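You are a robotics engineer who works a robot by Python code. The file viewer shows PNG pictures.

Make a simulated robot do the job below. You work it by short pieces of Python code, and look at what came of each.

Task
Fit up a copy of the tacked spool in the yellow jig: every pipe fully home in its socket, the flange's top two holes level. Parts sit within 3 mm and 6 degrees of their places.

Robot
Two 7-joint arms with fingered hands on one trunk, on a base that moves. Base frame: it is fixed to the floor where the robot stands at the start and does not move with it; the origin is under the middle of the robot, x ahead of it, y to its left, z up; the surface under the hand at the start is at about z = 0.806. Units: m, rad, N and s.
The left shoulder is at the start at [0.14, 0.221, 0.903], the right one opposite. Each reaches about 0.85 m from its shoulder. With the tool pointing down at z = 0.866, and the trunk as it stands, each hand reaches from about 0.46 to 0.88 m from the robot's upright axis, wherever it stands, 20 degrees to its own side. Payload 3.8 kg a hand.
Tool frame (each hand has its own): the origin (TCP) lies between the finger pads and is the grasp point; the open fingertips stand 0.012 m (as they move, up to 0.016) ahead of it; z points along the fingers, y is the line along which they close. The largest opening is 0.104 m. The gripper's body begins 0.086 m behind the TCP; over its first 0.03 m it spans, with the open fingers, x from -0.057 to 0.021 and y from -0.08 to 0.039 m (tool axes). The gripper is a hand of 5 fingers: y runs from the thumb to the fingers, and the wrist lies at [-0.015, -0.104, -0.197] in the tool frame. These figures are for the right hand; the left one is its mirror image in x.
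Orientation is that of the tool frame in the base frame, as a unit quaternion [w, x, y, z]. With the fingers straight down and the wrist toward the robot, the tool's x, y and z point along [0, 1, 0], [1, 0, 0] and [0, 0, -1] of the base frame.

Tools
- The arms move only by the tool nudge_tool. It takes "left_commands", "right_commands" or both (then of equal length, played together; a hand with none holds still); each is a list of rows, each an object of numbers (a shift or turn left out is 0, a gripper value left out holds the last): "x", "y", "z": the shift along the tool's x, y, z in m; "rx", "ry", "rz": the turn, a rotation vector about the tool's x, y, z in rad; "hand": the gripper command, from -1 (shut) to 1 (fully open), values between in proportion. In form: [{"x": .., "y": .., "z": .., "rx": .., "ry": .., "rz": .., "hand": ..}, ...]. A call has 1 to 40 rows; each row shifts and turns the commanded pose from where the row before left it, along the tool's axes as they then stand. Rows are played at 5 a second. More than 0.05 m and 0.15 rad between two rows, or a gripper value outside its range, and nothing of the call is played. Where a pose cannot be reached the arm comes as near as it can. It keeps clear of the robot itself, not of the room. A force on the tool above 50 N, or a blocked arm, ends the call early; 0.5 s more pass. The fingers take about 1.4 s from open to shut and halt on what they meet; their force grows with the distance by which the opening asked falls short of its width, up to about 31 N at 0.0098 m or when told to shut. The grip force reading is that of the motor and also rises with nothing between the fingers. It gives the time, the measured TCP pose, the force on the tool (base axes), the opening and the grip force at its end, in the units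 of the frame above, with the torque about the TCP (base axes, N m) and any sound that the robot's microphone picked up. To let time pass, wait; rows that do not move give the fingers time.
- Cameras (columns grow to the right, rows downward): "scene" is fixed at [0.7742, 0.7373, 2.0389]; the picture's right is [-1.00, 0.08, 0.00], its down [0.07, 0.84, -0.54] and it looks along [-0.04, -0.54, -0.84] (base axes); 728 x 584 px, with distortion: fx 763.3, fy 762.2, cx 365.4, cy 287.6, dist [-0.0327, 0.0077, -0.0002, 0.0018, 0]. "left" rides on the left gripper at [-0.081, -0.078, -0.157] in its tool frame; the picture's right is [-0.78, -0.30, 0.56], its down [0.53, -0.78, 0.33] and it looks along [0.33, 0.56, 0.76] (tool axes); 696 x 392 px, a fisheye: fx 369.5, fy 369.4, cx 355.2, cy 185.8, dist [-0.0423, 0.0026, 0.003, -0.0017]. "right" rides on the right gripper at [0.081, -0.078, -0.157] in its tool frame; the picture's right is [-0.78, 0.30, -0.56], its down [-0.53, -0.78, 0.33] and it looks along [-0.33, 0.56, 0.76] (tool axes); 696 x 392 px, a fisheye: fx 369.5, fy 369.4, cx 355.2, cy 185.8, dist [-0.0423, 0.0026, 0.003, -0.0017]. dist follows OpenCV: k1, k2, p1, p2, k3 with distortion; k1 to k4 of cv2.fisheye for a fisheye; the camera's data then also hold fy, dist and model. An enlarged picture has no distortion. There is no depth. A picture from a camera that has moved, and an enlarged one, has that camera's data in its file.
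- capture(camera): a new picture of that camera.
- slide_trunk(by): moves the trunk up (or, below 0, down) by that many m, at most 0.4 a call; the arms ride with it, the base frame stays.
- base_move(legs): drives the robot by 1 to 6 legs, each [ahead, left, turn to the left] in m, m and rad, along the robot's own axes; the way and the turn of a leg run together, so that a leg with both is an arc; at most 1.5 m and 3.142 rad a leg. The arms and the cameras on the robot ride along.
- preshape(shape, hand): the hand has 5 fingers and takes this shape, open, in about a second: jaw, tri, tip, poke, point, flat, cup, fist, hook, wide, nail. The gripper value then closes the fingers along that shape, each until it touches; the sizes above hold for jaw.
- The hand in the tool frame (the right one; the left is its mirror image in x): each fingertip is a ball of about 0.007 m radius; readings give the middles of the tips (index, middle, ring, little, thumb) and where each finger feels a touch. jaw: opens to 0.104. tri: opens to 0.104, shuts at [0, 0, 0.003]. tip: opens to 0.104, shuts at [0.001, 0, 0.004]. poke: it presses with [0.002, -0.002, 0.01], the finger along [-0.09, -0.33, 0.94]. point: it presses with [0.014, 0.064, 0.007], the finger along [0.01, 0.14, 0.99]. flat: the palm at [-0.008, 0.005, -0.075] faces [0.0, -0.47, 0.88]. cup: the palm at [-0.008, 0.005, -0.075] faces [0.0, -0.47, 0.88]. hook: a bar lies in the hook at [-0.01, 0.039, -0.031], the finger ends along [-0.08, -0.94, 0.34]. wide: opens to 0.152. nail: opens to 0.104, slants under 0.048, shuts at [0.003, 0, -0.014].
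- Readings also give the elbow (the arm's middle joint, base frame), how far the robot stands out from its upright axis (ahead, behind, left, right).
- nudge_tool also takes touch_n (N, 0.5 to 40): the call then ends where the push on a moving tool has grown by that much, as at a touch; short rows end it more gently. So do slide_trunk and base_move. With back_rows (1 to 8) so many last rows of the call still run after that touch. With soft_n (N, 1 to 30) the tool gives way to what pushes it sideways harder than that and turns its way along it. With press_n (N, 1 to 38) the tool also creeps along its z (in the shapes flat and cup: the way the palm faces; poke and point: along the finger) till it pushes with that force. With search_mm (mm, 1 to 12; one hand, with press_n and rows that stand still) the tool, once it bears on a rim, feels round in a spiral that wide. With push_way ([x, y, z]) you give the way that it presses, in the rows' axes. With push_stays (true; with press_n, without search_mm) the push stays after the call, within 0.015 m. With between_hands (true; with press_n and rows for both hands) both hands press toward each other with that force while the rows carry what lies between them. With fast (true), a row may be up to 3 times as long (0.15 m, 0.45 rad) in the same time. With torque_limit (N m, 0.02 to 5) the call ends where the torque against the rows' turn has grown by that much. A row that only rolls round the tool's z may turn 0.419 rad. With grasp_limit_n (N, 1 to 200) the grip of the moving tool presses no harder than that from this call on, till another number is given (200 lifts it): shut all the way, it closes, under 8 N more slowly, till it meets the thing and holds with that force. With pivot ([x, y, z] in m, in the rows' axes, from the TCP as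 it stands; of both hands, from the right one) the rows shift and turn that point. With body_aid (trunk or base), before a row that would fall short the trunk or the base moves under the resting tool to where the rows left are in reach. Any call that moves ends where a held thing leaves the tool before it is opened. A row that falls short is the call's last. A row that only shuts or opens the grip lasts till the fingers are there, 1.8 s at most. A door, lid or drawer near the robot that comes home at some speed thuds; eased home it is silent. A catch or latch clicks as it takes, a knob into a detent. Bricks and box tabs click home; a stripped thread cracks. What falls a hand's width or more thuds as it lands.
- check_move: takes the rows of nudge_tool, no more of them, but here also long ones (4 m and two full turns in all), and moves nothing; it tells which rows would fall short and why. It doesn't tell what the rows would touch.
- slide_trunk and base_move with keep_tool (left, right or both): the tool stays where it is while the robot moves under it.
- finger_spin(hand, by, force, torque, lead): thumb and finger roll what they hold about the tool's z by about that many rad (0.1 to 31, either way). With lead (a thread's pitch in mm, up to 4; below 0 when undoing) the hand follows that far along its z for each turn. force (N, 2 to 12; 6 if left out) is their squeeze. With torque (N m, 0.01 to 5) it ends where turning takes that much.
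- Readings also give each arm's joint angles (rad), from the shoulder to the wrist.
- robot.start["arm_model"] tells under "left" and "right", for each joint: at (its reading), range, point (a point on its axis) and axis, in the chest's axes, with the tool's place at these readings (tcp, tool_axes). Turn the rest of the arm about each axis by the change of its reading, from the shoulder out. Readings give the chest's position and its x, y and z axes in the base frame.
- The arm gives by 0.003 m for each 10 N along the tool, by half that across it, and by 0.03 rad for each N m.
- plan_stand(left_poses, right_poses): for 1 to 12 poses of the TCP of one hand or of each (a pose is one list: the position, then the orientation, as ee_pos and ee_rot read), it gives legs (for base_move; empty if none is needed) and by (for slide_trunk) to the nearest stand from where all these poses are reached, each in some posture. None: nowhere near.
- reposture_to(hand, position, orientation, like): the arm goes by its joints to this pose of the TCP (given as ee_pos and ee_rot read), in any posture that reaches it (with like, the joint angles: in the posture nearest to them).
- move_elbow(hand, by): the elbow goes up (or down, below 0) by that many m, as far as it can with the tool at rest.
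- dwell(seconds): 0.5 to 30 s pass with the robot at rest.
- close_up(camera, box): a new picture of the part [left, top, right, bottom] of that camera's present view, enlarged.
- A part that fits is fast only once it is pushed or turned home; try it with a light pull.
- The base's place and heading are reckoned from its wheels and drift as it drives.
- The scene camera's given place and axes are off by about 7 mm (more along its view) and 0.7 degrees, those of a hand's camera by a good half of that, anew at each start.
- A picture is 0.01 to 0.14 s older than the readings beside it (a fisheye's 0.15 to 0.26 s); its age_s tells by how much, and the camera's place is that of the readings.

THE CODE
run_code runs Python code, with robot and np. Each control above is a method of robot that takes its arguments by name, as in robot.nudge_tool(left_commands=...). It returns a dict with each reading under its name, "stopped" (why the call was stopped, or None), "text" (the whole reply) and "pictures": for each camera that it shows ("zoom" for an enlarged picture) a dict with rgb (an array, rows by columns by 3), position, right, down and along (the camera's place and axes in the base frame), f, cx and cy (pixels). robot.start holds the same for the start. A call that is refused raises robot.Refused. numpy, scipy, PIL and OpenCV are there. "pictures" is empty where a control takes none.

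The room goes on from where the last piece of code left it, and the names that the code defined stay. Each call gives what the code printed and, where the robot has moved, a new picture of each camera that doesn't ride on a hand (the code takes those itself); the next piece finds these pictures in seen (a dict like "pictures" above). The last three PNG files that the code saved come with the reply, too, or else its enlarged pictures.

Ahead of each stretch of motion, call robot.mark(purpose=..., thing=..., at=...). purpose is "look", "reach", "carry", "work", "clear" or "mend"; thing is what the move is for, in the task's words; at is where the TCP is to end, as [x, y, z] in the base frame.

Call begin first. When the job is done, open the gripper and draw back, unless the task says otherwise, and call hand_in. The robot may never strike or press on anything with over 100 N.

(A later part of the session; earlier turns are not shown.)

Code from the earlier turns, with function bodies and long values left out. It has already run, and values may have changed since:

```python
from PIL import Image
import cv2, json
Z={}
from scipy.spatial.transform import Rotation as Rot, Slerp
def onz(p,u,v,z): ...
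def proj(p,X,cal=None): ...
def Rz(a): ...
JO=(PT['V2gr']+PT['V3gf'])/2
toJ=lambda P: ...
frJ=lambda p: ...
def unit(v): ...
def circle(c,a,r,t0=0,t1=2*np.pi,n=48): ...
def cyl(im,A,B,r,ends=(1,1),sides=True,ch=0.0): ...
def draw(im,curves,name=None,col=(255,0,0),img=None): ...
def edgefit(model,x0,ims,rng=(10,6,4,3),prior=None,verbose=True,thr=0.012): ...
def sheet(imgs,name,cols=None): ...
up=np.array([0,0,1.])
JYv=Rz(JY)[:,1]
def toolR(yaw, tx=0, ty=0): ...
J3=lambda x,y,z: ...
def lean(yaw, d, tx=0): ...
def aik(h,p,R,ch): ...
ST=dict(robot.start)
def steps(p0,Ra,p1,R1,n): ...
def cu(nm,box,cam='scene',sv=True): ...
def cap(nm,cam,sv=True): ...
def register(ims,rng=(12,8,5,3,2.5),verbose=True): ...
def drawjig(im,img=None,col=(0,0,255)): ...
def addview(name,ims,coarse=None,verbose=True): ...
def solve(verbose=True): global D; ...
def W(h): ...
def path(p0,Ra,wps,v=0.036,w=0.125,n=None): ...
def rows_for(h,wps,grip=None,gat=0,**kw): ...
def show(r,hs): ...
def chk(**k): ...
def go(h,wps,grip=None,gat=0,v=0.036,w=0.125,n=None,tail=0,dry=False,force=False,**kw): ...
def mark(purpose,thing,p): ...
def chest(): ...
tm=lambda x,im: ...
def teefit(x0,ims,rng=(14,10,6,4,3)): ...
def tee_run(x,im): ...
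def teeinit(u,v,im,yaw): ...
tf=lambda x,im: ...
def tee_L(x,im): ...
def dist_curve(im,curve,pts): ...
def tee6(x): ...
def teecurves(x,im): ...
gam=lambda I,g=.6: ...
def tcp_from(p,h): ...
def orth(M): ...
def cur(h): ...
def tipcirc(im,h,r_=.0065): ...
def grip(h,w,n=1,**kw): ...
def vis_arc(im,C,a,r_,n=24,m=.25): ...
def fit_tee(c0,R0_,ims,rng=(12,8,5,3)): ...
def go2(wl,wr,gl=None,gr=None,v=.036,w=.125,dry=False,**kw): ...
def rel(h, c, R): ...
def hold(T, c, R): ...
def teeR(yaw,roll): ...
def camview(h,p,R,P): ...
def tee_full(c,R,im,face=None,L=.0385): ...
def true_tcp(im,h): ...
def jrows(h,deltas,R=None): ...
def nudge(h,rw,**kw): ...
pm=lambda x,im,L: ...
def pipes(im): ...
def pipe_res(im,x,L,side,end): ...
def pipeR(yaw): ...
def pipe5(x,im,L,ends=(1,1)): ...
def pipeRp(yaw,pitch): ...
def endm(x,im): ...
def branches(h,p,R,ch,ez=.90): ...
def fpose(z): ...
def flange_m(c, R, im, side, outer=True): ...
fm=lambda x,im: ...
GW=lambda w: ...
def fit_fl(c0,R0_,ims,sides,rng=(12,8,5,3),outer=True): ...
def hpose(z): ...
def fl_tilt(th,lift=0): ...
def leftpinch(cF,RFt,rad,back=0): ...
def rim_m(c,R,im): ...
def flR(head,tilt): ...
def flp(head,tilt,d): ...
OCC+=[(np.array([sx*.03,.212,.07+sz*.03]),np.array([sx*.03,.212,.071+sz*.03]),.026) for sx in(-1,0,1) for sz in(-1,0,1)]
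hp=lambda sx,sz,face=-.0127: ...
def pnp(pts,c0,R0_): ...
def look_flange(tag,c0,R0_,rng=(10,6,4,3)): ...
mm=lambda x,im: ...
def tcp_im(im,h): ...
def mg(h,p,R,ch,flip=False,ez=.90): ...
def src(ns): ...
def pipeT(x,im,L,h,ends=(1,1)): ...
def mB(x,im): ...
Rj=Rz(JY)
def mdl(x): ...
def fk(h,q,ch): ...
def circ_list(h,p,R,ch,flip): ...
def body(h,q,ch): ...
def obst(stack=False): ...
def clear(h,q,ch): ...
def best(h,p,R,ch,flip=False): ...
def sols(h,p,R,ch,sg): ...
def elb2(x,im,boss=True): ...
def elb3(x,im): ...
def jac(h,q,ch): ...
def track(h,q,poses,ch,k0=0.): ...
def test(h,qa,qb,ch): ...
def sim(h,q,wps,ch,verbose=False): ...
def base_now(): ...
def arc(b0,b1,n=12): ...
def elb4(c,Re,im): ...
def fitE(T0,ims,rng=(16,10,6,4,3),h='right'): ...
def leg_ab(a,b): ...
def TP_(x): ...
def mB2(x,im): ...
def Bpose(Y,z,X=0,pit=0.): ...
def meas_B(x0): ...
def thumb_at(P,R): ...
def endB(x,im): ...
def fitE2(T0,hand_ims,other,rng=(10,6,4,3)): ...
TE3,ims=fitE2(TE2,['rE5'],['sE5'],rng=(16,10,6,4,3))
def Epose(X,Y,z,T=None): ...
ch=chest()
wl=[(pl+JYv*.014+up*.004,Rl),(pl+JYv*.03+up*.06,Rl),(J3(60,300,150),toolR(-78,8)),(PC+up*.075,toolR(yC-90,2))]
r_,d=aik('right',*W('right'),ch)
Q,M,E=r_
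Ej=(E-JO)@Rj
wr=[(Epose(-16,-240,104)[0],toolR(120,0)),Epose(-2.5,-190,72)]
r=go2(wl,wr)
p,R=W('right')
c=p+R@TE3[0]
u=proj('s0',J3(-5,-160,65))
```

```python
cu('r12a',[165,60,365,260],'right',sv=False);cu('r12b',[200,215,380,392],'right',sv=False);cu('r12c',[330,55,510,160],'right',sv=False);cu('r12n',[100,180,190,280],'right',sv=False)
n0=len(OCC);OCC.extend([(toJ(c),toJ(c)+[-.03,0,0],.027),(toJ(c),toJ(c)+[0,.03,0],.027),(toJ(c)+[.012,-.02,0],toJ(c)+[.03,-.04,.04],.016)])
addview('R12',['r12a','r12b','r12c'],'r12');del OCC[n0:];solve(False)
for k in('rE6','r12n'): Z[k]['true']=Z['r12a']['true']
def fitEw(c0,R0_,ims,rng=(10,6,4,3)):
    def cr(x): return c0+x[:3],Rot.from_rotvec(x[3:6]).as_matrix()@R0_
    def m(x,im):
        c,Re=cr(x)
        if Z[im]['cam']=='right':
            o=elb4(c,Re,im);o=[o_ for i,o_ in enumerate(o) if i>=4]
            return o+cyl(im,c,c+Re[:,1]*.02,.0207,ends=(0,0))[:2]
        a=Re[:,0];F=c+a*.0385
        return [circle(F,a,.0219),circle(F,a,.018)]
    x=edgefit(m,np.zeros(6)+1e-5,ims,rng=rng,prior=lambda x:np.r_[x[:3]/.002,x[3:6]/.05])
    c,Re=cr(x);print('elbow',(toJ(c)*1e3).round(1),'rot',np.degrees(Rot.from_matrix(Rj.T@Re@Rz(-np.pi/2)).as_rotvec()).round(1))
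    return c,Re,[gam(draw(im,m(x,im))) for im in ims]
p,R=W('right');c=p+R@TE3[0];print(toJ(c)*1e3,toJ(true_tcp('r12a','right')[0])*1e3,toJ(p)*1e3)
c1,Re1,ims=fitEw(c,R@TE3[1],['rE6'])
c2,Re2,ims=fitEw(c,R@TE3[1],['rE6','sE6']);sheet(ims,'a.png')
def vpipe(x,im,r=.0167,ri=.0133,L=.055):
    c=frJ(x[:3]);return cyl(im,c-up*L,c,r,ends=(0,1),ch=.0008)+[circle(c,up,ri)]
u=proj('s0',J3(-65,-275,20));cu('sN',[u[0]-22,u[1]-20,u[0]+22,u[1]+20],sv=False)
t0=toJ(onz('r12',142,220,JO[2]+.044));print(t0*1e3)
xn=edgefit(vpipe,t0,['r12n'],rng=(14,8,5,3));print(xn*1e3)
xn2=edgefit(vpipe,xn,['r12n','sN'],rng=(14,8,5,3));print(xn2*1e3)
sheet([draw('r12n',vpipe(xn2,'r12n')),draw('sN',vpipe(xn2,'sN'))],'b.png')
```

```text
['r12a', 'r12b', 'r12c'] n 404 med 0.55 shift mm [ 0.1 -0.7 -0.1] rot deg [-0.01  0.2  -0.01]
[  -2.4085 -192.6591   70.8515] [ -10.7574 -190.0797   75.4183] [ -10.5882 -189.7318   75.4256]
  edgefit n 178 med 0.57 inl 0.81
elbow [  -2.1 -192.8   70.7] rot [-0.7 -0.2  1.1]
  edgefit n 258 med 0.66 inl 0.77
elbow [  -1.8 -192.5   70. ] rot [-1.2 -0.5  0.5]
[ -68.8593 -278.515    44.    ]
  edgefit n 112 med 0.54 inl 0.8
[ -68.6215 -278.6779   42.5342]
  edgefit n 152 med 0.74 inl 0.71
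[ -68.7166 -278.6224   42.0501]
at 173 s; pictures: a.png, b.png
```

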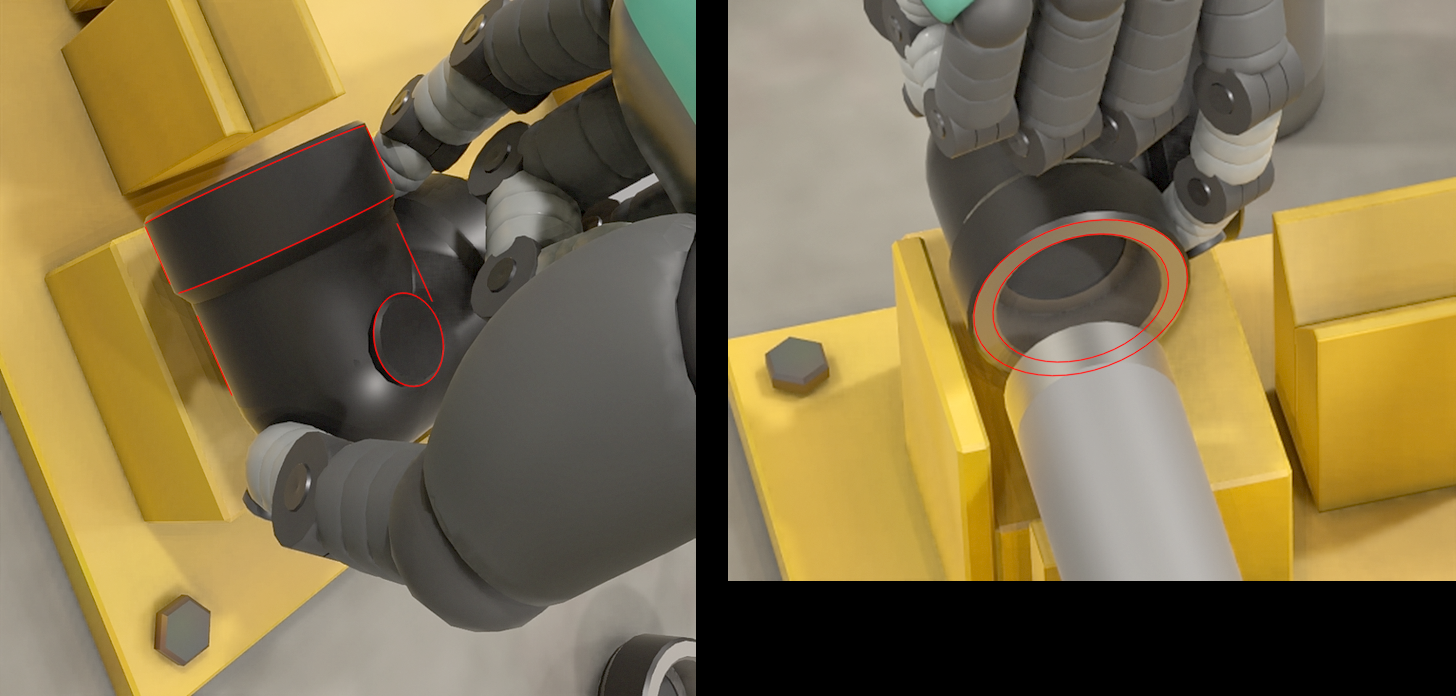

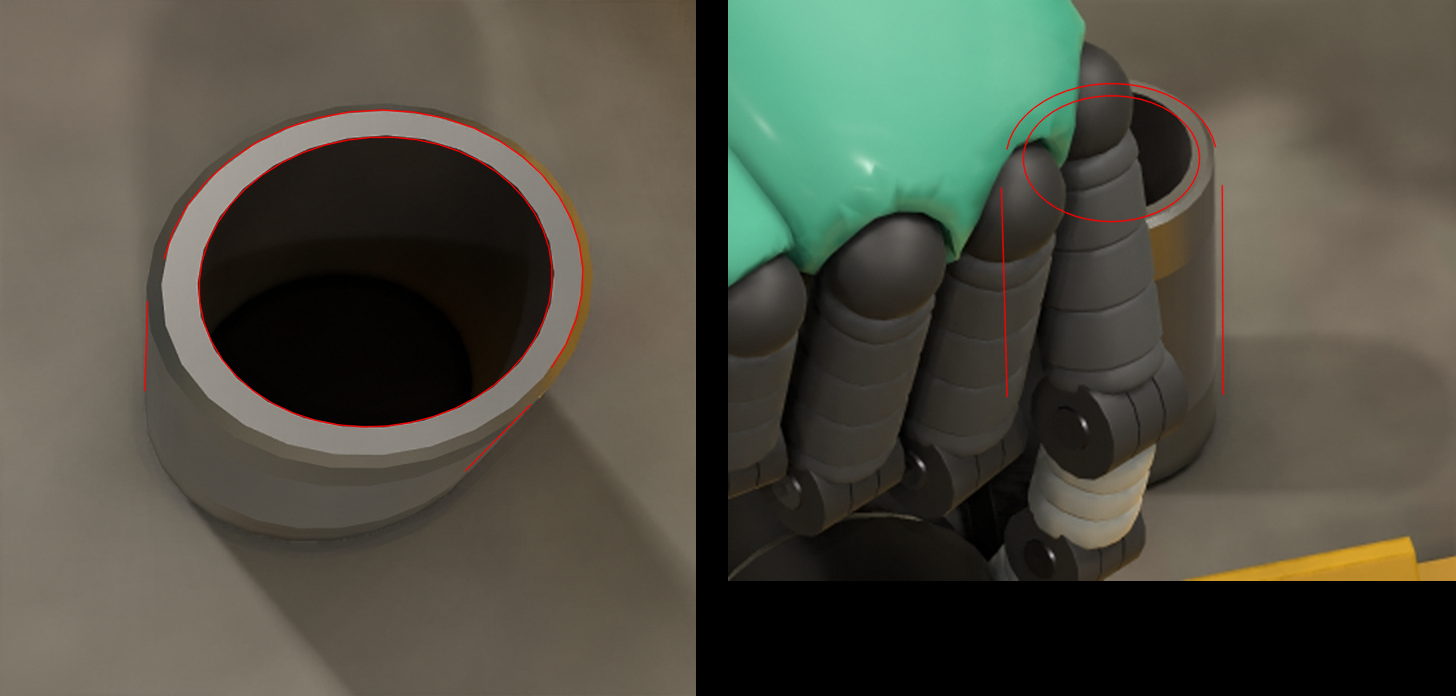

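```python
NPJ=np.array([-68.6,-278.7,43.])
cm=(c1+c2)/2;Rm=Rot.from_matrix([Re1,Re2,R@TE3[1]]).mean().as_matrix();TE4=rel('right',cm,Rm)
def Ep(X,Y,z): return Epose(X,Y,z,TE4)
p,R=W('right');a=Ep(-.9,-186,63);b=Ep(-.5,-184.5,59.7)
rw=steps(p,R,*a,3)+steps(*a,*b,3)+[{'x':0.}]*2
r=nudge('right',rw,touch_n=6)
def lookE():
    p,R=W('right');c=p+R@TE4[0];print('pred',(toJ(c)*1e3).round(1))
    u=proj('r12',p0E);cu('rE6',[230,150,450,370],'right',sv=False);u=proj('s0',J3(-5,-155,62));cu('sE6',[u[0]-35,u[1]-28,u[0]+35,u[1]+28],sv=False)
    c2,Re2,ims=fitEw(c,R@TE4[1],['rE6','sE6']);sheet(ims,'a.png');return c2,Re2
p0E=cm
lookE();
```

```text
t 174.7 stopped None
right J [  -9.1 -179.8   67.2] y [-0.619  0.785  0.004] z [ 0.033  0.032 -0.999] F [-0.6 -2.   0.5] M [-0.13 -0.02 -0.05] open 0.0399 gf 31.0
   q [2.149, 0.929, -1.208, 1.548, -0.82, 1.906, 1.792] elbow [-196. -412.  120.] 
   tips [[0.3, 29.6, 4.0], [-9.4, -2.0, -59.3], [-24.9, -4.2, -65.6], [-36.6, -6.6, -71.2], [-0.1, -31.5, 2.6]]
  > left_mean force: [-0.35, -0.01, -0.16]
  > right_mean force: [0.46, -0.62, 0.77]
  > right_touch: [[-0.0005, 0.0266, 0.0045], -, -, -, [-0.001, -0.027, 0.0042]]
  > right joints allow a turn about the tool's z of: [1.222, -1.222]
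  > stops so far: 1
pred [  -0.5 -182.8   62.1]
  edgefit n 247 med 0.51 inl 0.76
elbow [  -0.3 -183.    62.3] rot [-1.1 -0.6 -0.8]
at 175 s; pictures: scene, a.png
```

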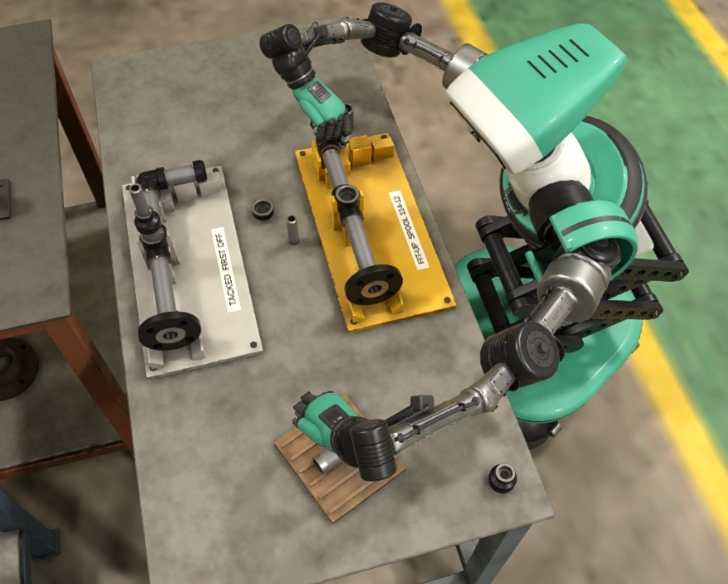

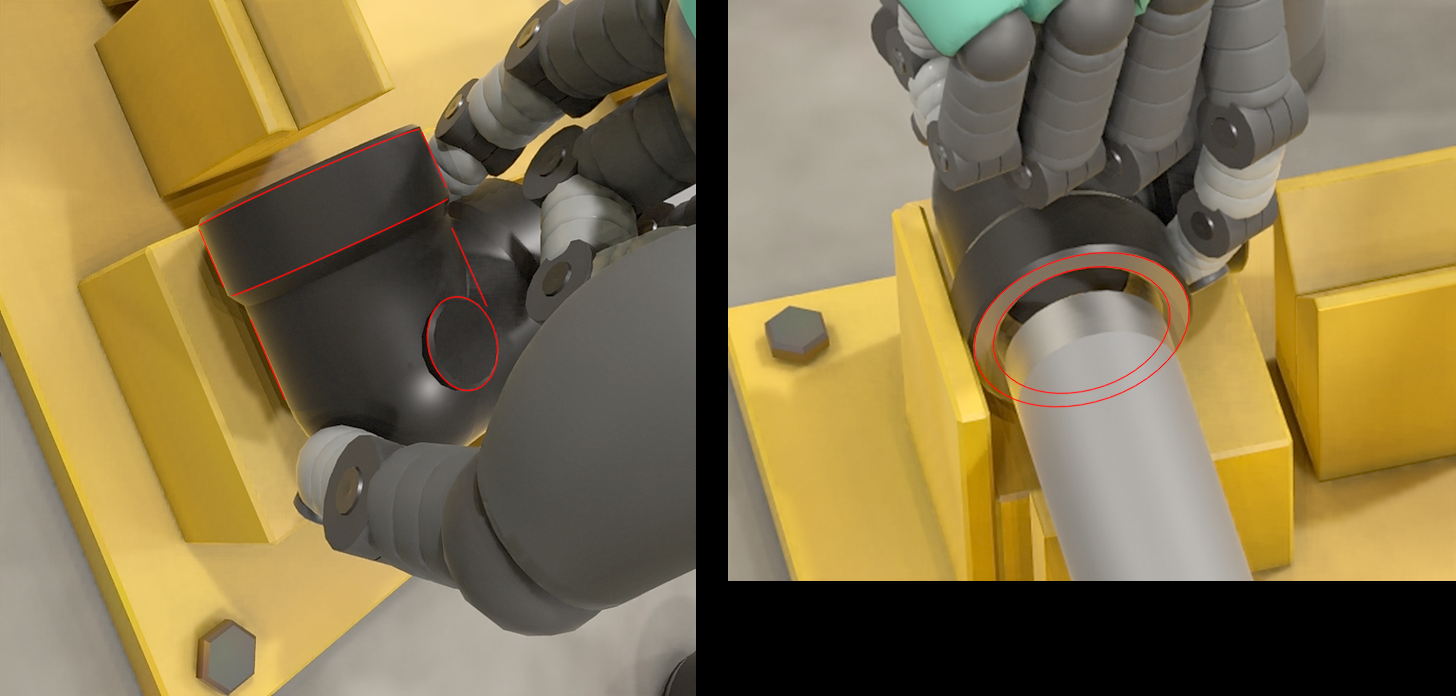

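```python
cap('r13','right',False)
cu('r12a',[140,60,365,285],'right',sv=False);cu('r12b',[200,215,380,392],'right',sv=False);cu('r12c',[330,55,510,160],'right',sv=False)
p,R=W('right');c=p+R@TE4[0]
n0=len(OCC);OCC.extend([(toJ(c),toJ(c)+[-.03,0,0],.027),(toJ(c),toJ(c)+[0,.03,0],.027),(toJ(c)+[.012,-.02,0],toJ(c)+[.03,-.04,.04],.016)])
register(['r12a','r12b','r12c'],rng=(6,4,3,2.5));Z['rE6']['true']=Z['r12a']['true']
I=drawjig('rE6');del OCC[n0:]
print(toJ(true_tcp('r12a','right')[0])*1e3,toJ(p)*1e3)
c2,Re2,ims=fitEw(c,R@TE4[1],['rE6'])
c2,Re2,ims=fitEw(c,R@TE4[1],['rE6','sE6'])
sheet([gam(I),gam(drawjig('sE6',img=draw('sE6',[circle(J3(0,-140.7,60),JYv,.0167),circle(J3(0,-127.7,60),JYv,.0167)])))],'a.png')
cap('l13','left')
```

```text
['r12a', 'r12b', 'r12c'] n 317 med 0.56 shift mm [-1.3 -1.  -0.9] rot deg [ 0.08 -0.33 -0.01]
[  -9.6825 -180.574    66.4297] [  -9.1255 -179.8423   67.1885]
  edgefit n 178 med 0.38 inl 0.81
elbow [  -1.2 -183.8   62. ] rot [-0.6 -0.2  0.1]
  edgefit n 250 med 0.72 inl 0.77
elbow [  -0.7 -183.7   61.6] rot [-1.2 -1.3 -1.1]
at 175 s; pictures: a.png, l13.png
```

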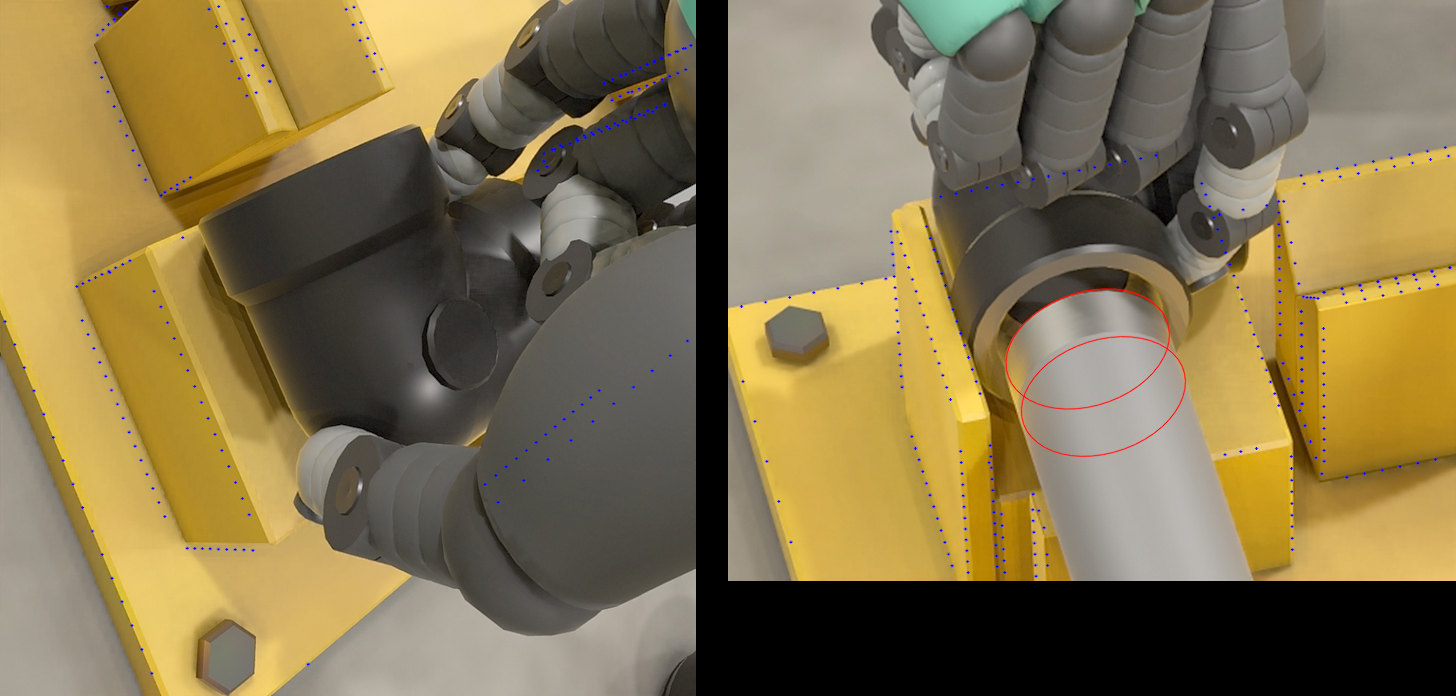

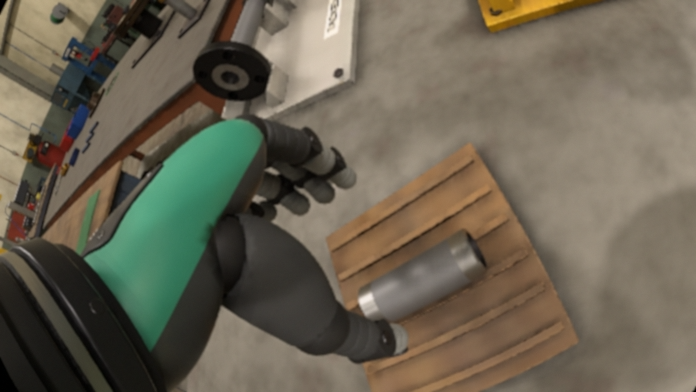

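```python
def padm(x,im):
    X0,Y0,Y1,z,X1=x
    L=lambda a,b,n=14:np.array([frJ(np.array(a)+(np.array(b)-a)*t) for t in np.linspace(.08,.92,n)])
    o=[L([X0,Y0,z],[X0,Y1,z]),L([X0,Y0,z],[X0+.025,Y0,z]),L([X0,Y0,0],[X0,Y0,z]),L([X0,Y1,z],[X0+.018,Y1,z])]
    return o
x0=[-.038,-.21,-.127,.037,.022]
ims=['r11a','l8a','r7a']
sheet([draw('r11a',padm(x0,'r11a')),draw('l8a',padm(x0,'l8a'))],'a.png')
I=Z['l8a']['rgb'];uv=proj('l8a',np.array([J3(-38,-210,37),J3(-38,-127,37),J3(22,-210,37)]));print(uv)
Image.fromarray(cv2.resize(draw('l8a',padm(x0,'l8a'))[40:520,60:520],None,fx=2,fy=2,interpolation=cv2.INTER_CUBIC)).save('b.png')
Image.fromarray(cv2.resize(draw('r11a',padm(x0,'r11a'))[200:560,420:696],None,fx=3,fy=3,interpolation=cv2.INTER_CUBIC)).save('c.png')
```

```text
[[299.6776 246.6368]
 [103.5356 350.8208]
 [200.4537 127.3824]]
at 175 s; pictures: a.png, b.png, c.png
```

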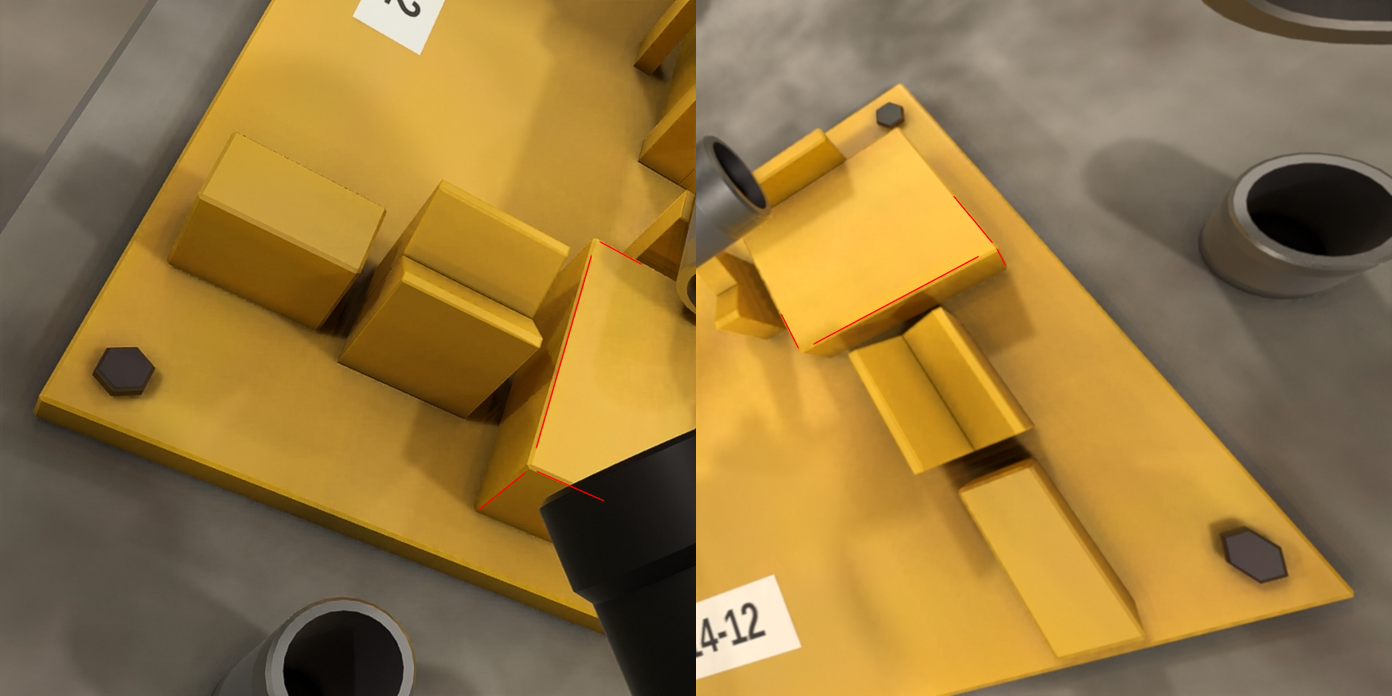

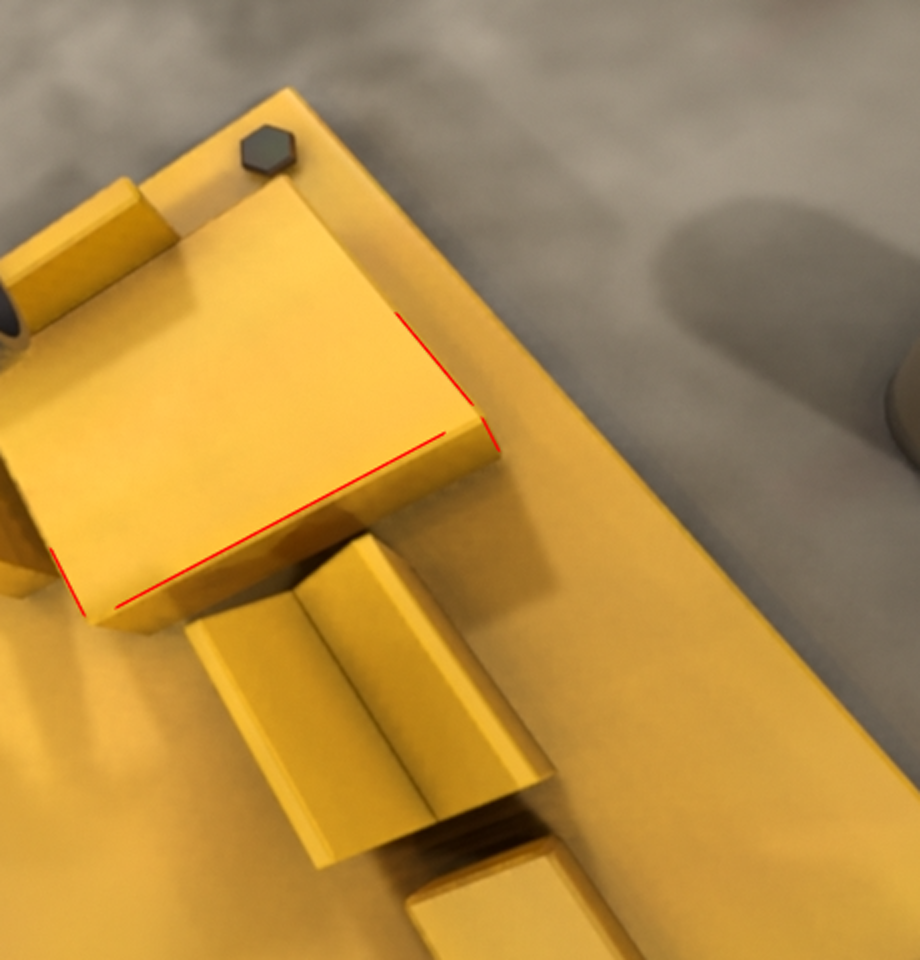

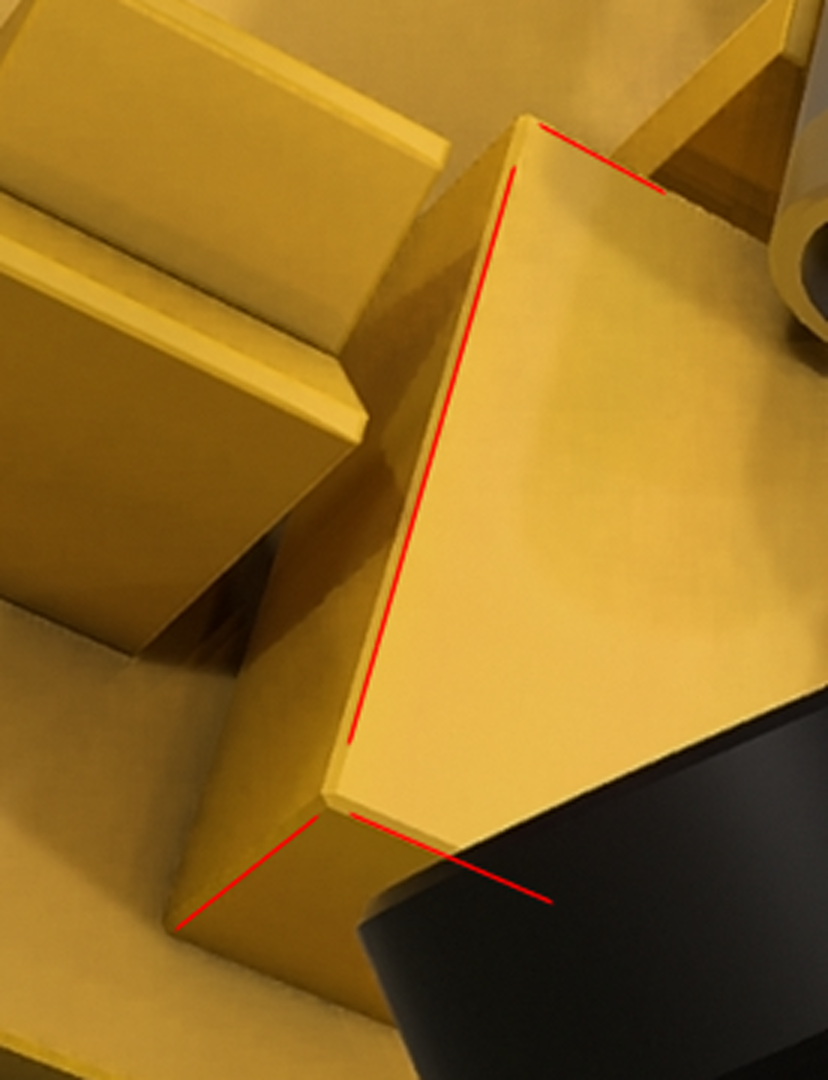

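```python
mark('work','elbow',Ep(0,-165,62)[0])
r=nudge('right',jrows('right',[(0,2,0)]*3+[(0,2.5,0)]*6),touch_n=11)
lookE();
```

```text
t 177.0 stopped None
right J [  -9.5 -161.4   66.5] y [-0.617  0.787  0.001] z [ 0.035  0.029 -0.999] F [ 0.5 -5.5  2.1] M [-0.12 -0.08  0.03] open 0.0394 gf 31.4
   q [2.15, 0.894, -1.208, 1.564, -0.824, 1.874, 1.831] elbow [-189. -405.  122.] 
   tips [[-0.5, 29.2, 4.1], [-9.4, -2.0, -59.3], [-24.9, -4.2, -65.6], [-36.6, -6.6, -71.2], [1.3, -31.1, 2.9]]
  > right_touch: [[-0.0005, 0.0262, 0.0035], -, -, -, [0.0003, -0.0269, 0.0039]]
  > right joints allow a turn about the tool's z of: [1.222, -1.571]
  > stops so far: 1
pred [  -0.9 -164.4   61.4]
  edgefit n 242 med 0.55 inl 0.8
elbow [  -1.2 -165.6   61.7] rot [-1.5  0.  -1.9]
at 177 s; pictures: scene, a.png
```

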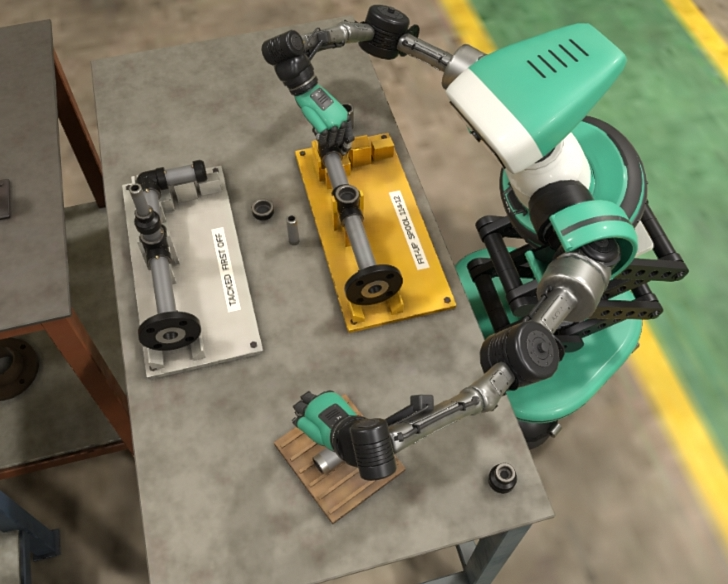

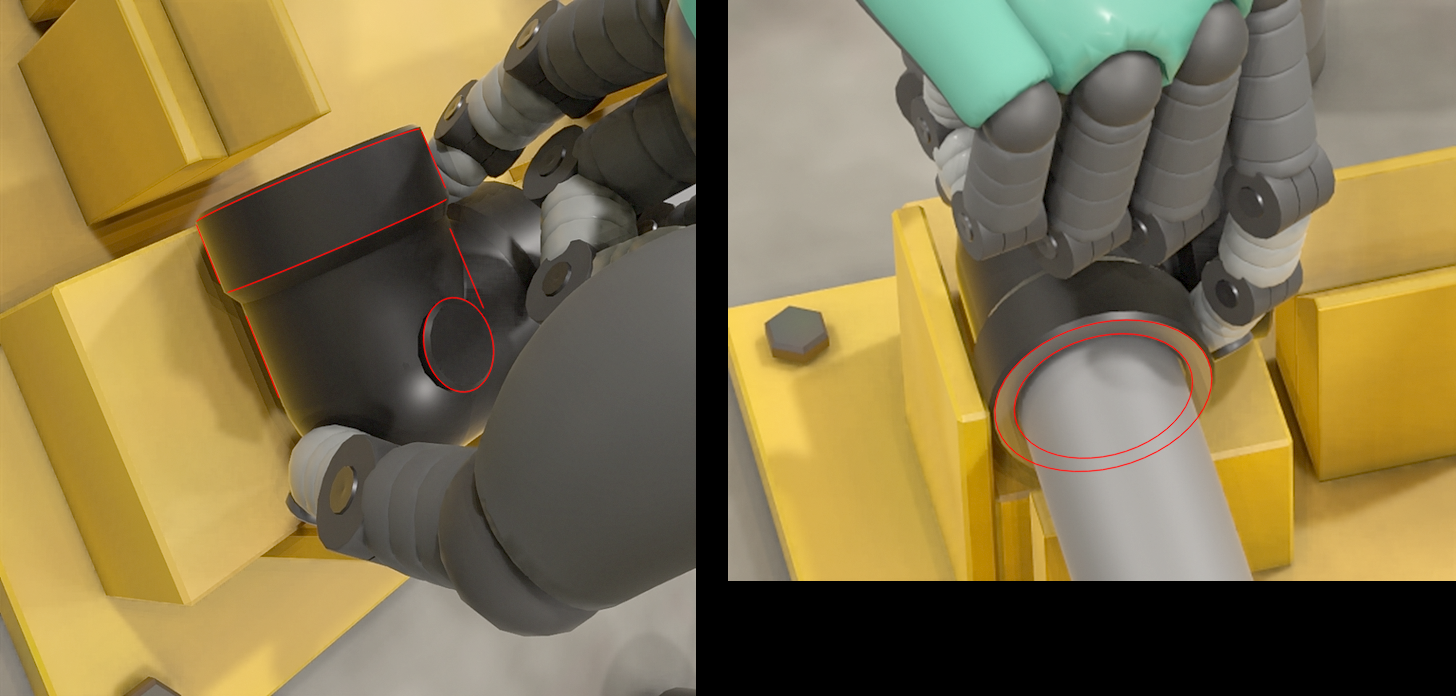

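```python
r=nudge('right',jrows('right',[(0,1,0)]*3)+[{'x':0.}],touch_n=6)
lookE();
```

```text
t 178.0 stopped None
right J [  -9.7 -159.3   68.7] y [-0.617  0.787  0.002] z [ 0.034  0.029 -0.999] F [-0.6 -7.7  2.1] M [-0.13 -0.07 -0.01] open 0.0394 gf 31.2
   q [2.15, 0.892, -1.208, 1.566, -0.824, 1.871, 1.834] elbow [-190. -401.  120.] 
   tips [[0.4, 28.6, 4.1], [-9.4, -2.0, -59.3], [-24.9, -4.2, -65.6], [-36.6, -6.6, -71.2], [0.7, -33.9, 3.0]]
  > right_touch: [[0.0005, 0.0261, 0.0042], -, -, -, [0.0004, -0.0286, 0.0031]]
  > right joints allow a turn about the tool's z of: [1.222, -4.712]
  > stops so far: 1
pred [  -1.1 -162.3   63.6]
  edgefit n 244 med 0.63 inl 0.73
elbow [  -1.2 -164.    64. ] rot [-1.6  0.5 -1.1]
at 178 s; pictures: scene, a.png
```

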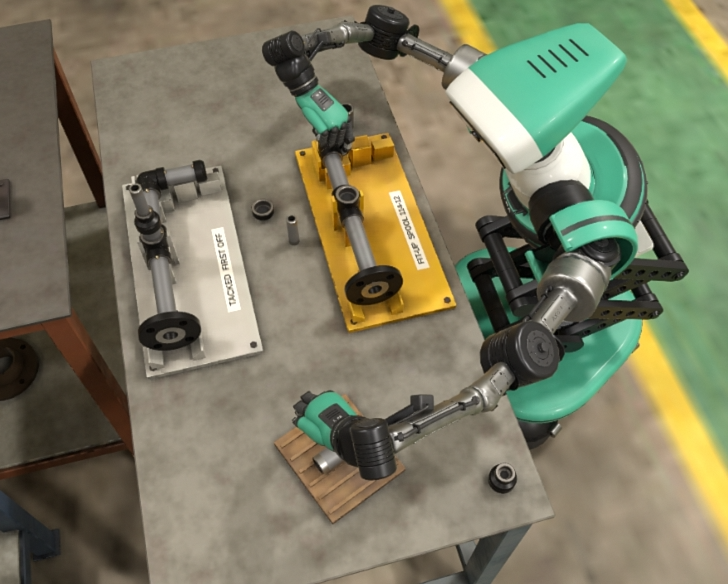

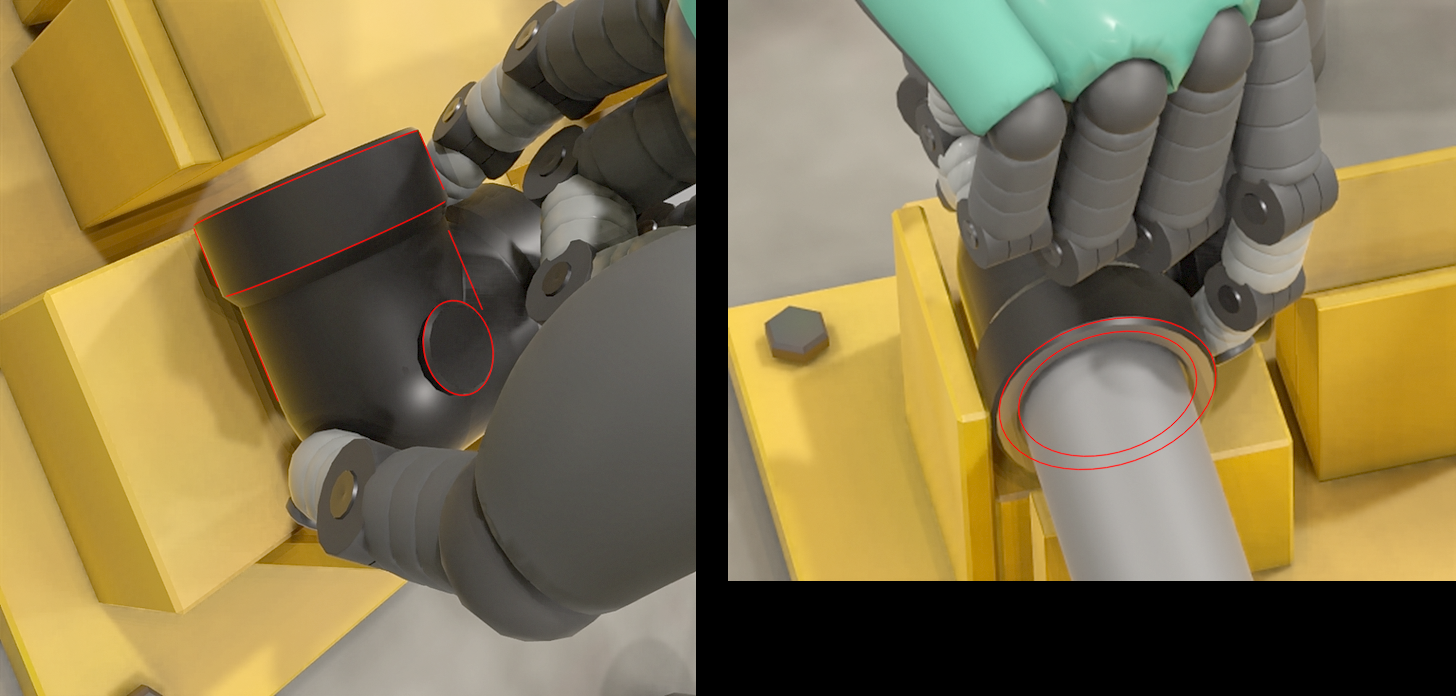

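```python
def cap_m(x,im):
    c=frJ(x[:3]);o=cyl(im,c-up*x[3],c,.0229,ends=(0,1),ch=.001)+[circle(c,up,.018),vis_arc(im,c-up*x[3],up,.0229)]
    return o
u=proj('s0',J3(158,-83,3));cu('sK',[u[0]-20,u[1]-16,u[0]+20,u[1]+16],sv=False)
u=proj('s0',J3(262,-165,60));cu('sK2',[u[0]-22,u[1]-18,u[0]+22,u[1]+18],sv=False)
xk=np.array([.158,-.083,.0085,.015])
xk=edgefit(cap_m,xk,['sK','l7a','l8b'],rng=(12,8,5,3));print(xk*1e3)
sheet([gam(draw('sK',cap_m(xk,'sK'))),gam(Z['sK2']['rgb'])],'a.png')
uv=proj('l7a',frJ(xk[:3])).astype(int);I=draw('l7a',cap_m(xk,'l7a'))[uv[1]-60:uv[1]+70,uv[0]-70:uv[0]+70]
uv=proj('l8b',frJ(xk[:3])).astype(int);I2=draw('l8b',cap_m(xk,'l8b'))[0:160,uv[0]-90:uv[0]+110]
sheet([gam(cv2.resize(I,None,fx=4.5,fy=4.5,interpolation=cv2.INTER_CUBIC)),gam(cv2.resize(I2,None,fx=3.5,fy=3.5,interpolation=cv2.INTER_CUBIC))],'b.png')
for px in[(123,178),(224,166),(262,351),(146,376),(295,151),(391,133),(456,306),(349,330)]: print((toJ(onz('s0',*px,JO[2]))*1e3).round())
```

```text
edgefit n 352 med 0.83 inl 0.66
[158.5392 -84.5429   8.284   15.8692]
[ 428. -243.    0.]
[ 216. -222.    0.]
[223. 238.   0.]
[433. 235.   0.]
[  60. -225.    0.]
[-156. -223.    0.]
[-149.  238.   -0.]
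[ 59. 236.   0.]
at 178 s; pictures: a.png, b.png
```

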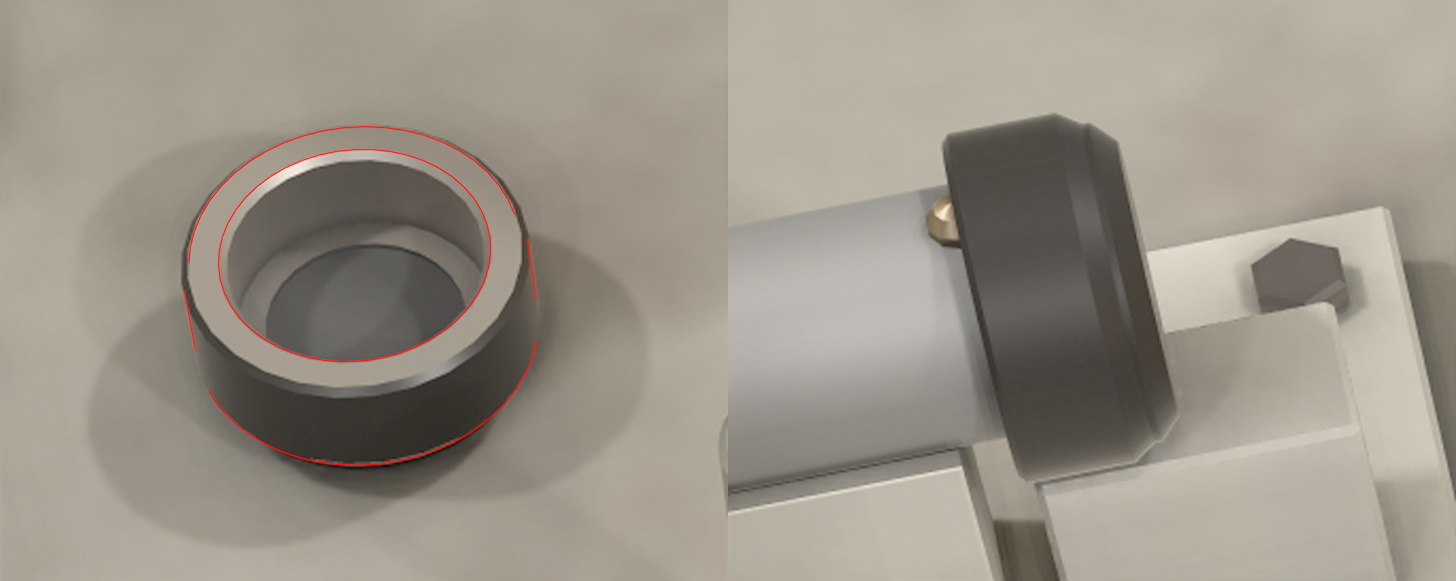

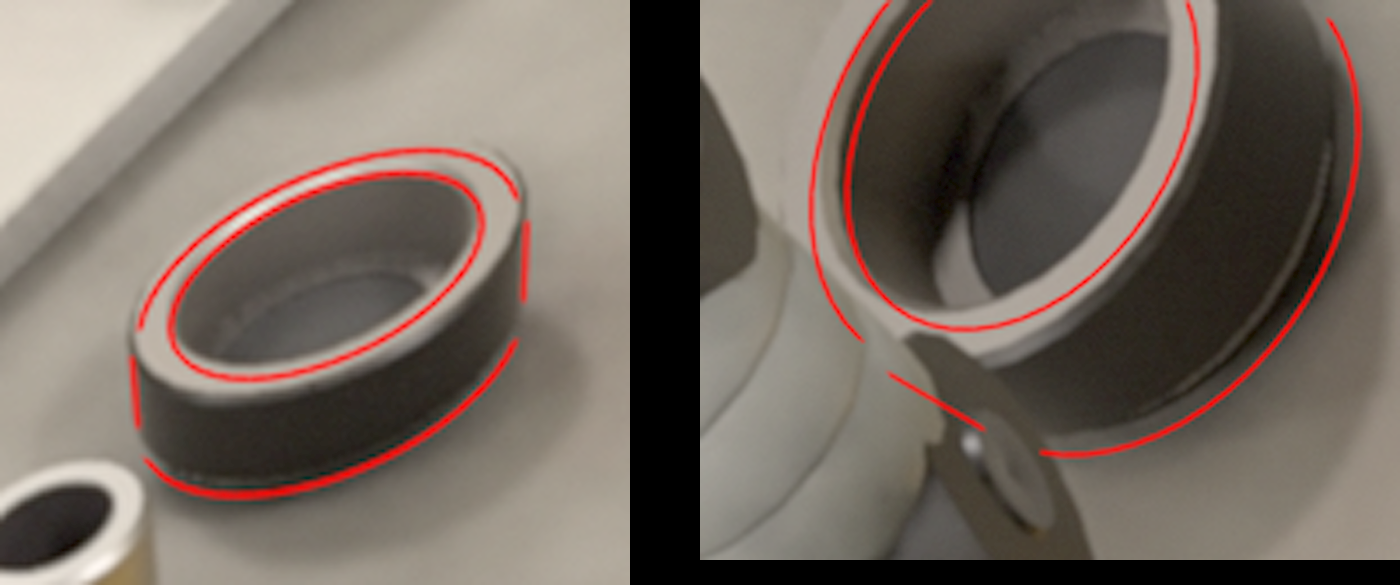

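```python
def box(x0,x1,y0,y1,z0,z1,s=8):
    g=lambda a,b:np.linspace(a,b,max(2,int(abs(b-a)/s)+1));P=np.array(np.meshgrid(g(x0,x1),g(y0,y1),g(z0,z1))).reshape(3,-1).T
    m=(P[:,0]==x0)|(P[:,0]==x1)|(P[:,1]==y0)|(P[:,1]==y1)|(P[:,2]==z1);return P[m]
def tube(a,b,r,s=8):
    a,b=np.array(a,float),np.array(b,float);return np.vstack([circle(c,unit(b-a),r,n=14) for c in np.linspace(a,b,max(2,int(np.linalg.norm(b-a)/s)+1))])
JIGC=np.vstack([box(-18,18,145,157,0,52),box(-18,18,-115,-103,0,52),box(-18,18,-51,51,0,52),box(-90,-50,-183,-147,0,52),box(-38,22,-210,-127,0,37),box(23.5,29.5,-188,-127,0,60.5),box(-140.5,-98,-177,-153.5,0,36.5),box(24,30.5,-8,8,0,92),box(-30.5,-24,-8,8,0,92),
   tube((0,-165,60),(0,184,60),17),tube((0,-38,60),(0,38,60),23),tube((0,0,60),(0,0,98),23),tube((0,184,60),(0,198,60),54),tube((0,-186,60),(0,-127,60),23),tube((-38,-165,60),(20,-165,60),23)])
PCC=tube((-110,-165,60),(-38,-165,60),16.7);CAPC=tube((-119,-165,60),(-97,-165,60),23)
STK=np.vstack([tube((0,0,98),(0,0,166),23),tube((0,0,166),(0,0,231),11)])
REF=np.vstack([JIGC,PCC,CAPC,STK])+[372,0,0]
LOOSE=dict(sm=tube((112.5,3.3,-11),(112.5,3.3,64),10.7),np=tube((-68.6,-278.7,-11),(-68.6,-278.7,43.5),16.7),rd=tube((-116,574,-11),(-116,574,28),23),cp=tube((158.5,-84,-11),(158.5,-84,10),23))
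from scipy.spatial import cKDTree
def world(*ex): return cKDTree(np.vstack([JIGC,REF,*ex]))
def hand_s(h,w,shape='tip'):
    a=w/2
    S=[(1,a,3.5,7),(3,a+10,-12,9),(6,min(a+16,58),-42,10),(8,35,-80,12),(0,-a,3,7),(0,-a-6,-14,9),(3,-a-8,-45,12),(3,-40,-85,21),(-15,0,-105,38),(-15,-40,-135,40),(-15,-72,-165,45),(81,-78,-157,27),(45,-80,-165,12)]
    if shape=='tip': S+=[(-9,8,-35,9),(-25,5,-42,9),(-38,3,-48,9),(-10,35,-47,10),(-27,32,-54,10),(-44,25,-60,10)]
    else: S+=[(-11,a,4,7),(-28,a,0,7),(-43,a,-12,7),(-11,a+12,-12,9),(-28,a+12,-16,9),(-45,a+10,-28,9),(-11,a+16,-42,10),(-28,a+16,-46,10),(-47,a+10,-55,10)]
    S=np.array(S,float)
    if h=='left': S[:,0]*=-1
    return S
def hclear(h,q,ch,tree,w=60,shape='tip',skip=()):
    P,A,t,Rt=fk(h,q,ch);S=hand_s(h,w,shape);C=toJ(t+S[:,:3]/1e3@Rt.T)*1e3;B=body(h,q,ch)[:-1]*1e3
    C=np.vstack([C,B[:,:3]]);r=np.r_[S[:,3],B[:,3]];d=tree.query(C)[0]-r
    pl=np.where(((C[:,0]>-160)&(C[:,0]<64)|(C[:,0]>212)&(C[:,0]<438))&(abs(C[:,1]-7)<236),0,-11.5);dz=np.where(C[:,0]>-176-r*.5,C[:,2]-r-pl,999)
    d=np.minimum(d,dz);d[list(skip)]=999;i=d.argmin();return round(d[i]),int(i)
ch=chest();tr=world(LOOSE['sm'],LOOSE['np'])
def best2(h,p,R,ch,sg):
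    r,d=aik(h,p,R,ch)
    if r is None: return None,-1
    Q,M,E=r;mk=(np.sign(Q[:,5])==sg)&(Q[:,2]<-.3)&(Q[:,0]>1);i=np.where(mk,M,-9).argmax();return Q[i],(min(M[i],(0.622-d)*15) if mk[i] else -1)
for yw in range(90,200,15):
    o=[]
    for lam in(40,50):
        q,m=best2('right',J3(158.5,-84,6),lean(yw,lam),ch,1);o.append((lam,round(m,2),None if m<0 else (hclear('right',q,ch,tr,75,skip=(0,4)),q.round(1).tolist())))
    print(yw,*o)
```

```text
90 (40, np.float64(0.86), ((-37, 32), [1.6, 0.8, -0.8, 1.8, -1.8, 1.2, 2.1])) (50, np.float64(0.89), ((-65, 32), [1.5, 0.8, -0.7, 1.9, -1.9, 1.1, 2.1]))
105 (40, np.float64(1.0), ((-11, 11), [1.9, 0.9, -1.2, 1.6, -1.3, 1.0, 1.7])) (50, np.float64(1.0), ((-19, 11), [1.9, 1.0, -1.2, 1.8, -1.3, 0.8, 1.7]))
120 (40, np.float64(0.88), ((16, 1), [2.1, 0.8, -1.4, 1.4, -0.9, 1.1, 1.3])) (50, np.float64(1.0), ((12, 11), [1.9, 0.9, -1.3, 1.6, -0.9, 1.0, 1.2]))
135 (40, np.float64(0.7), ((16, 1), [2.3, 0.7, -1.7, 1.2, -0.6, 1.3, 0.9])) (50, np.float64(0.8), ((14, 1), [2.2, 0.8, -1.6, 1.3, -0.6, 1.2, 0.8]))
150 (40, np.float64(0.43), ((16, 1), [2.4, 0.5, -2.1, 0.9, -0.2, 1.6, 0.5])) (50, np.float64(0.53), ((14, 1), [2.4, 0.6, -2.0, 1.0, -0.2, 1.5, 0.4]))
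165 (40, -1, None) (50, np.float64(0.08), ((14, 1), [2.3, 0.3, -2.2, 0.5, 0.0, 1.9, 0.2]))
180 (40, -1, None) (50, -1, None)
195 (40, -1, None) (50, -1, None)
at 178 s; pictures: none, as the robot has not moved
```

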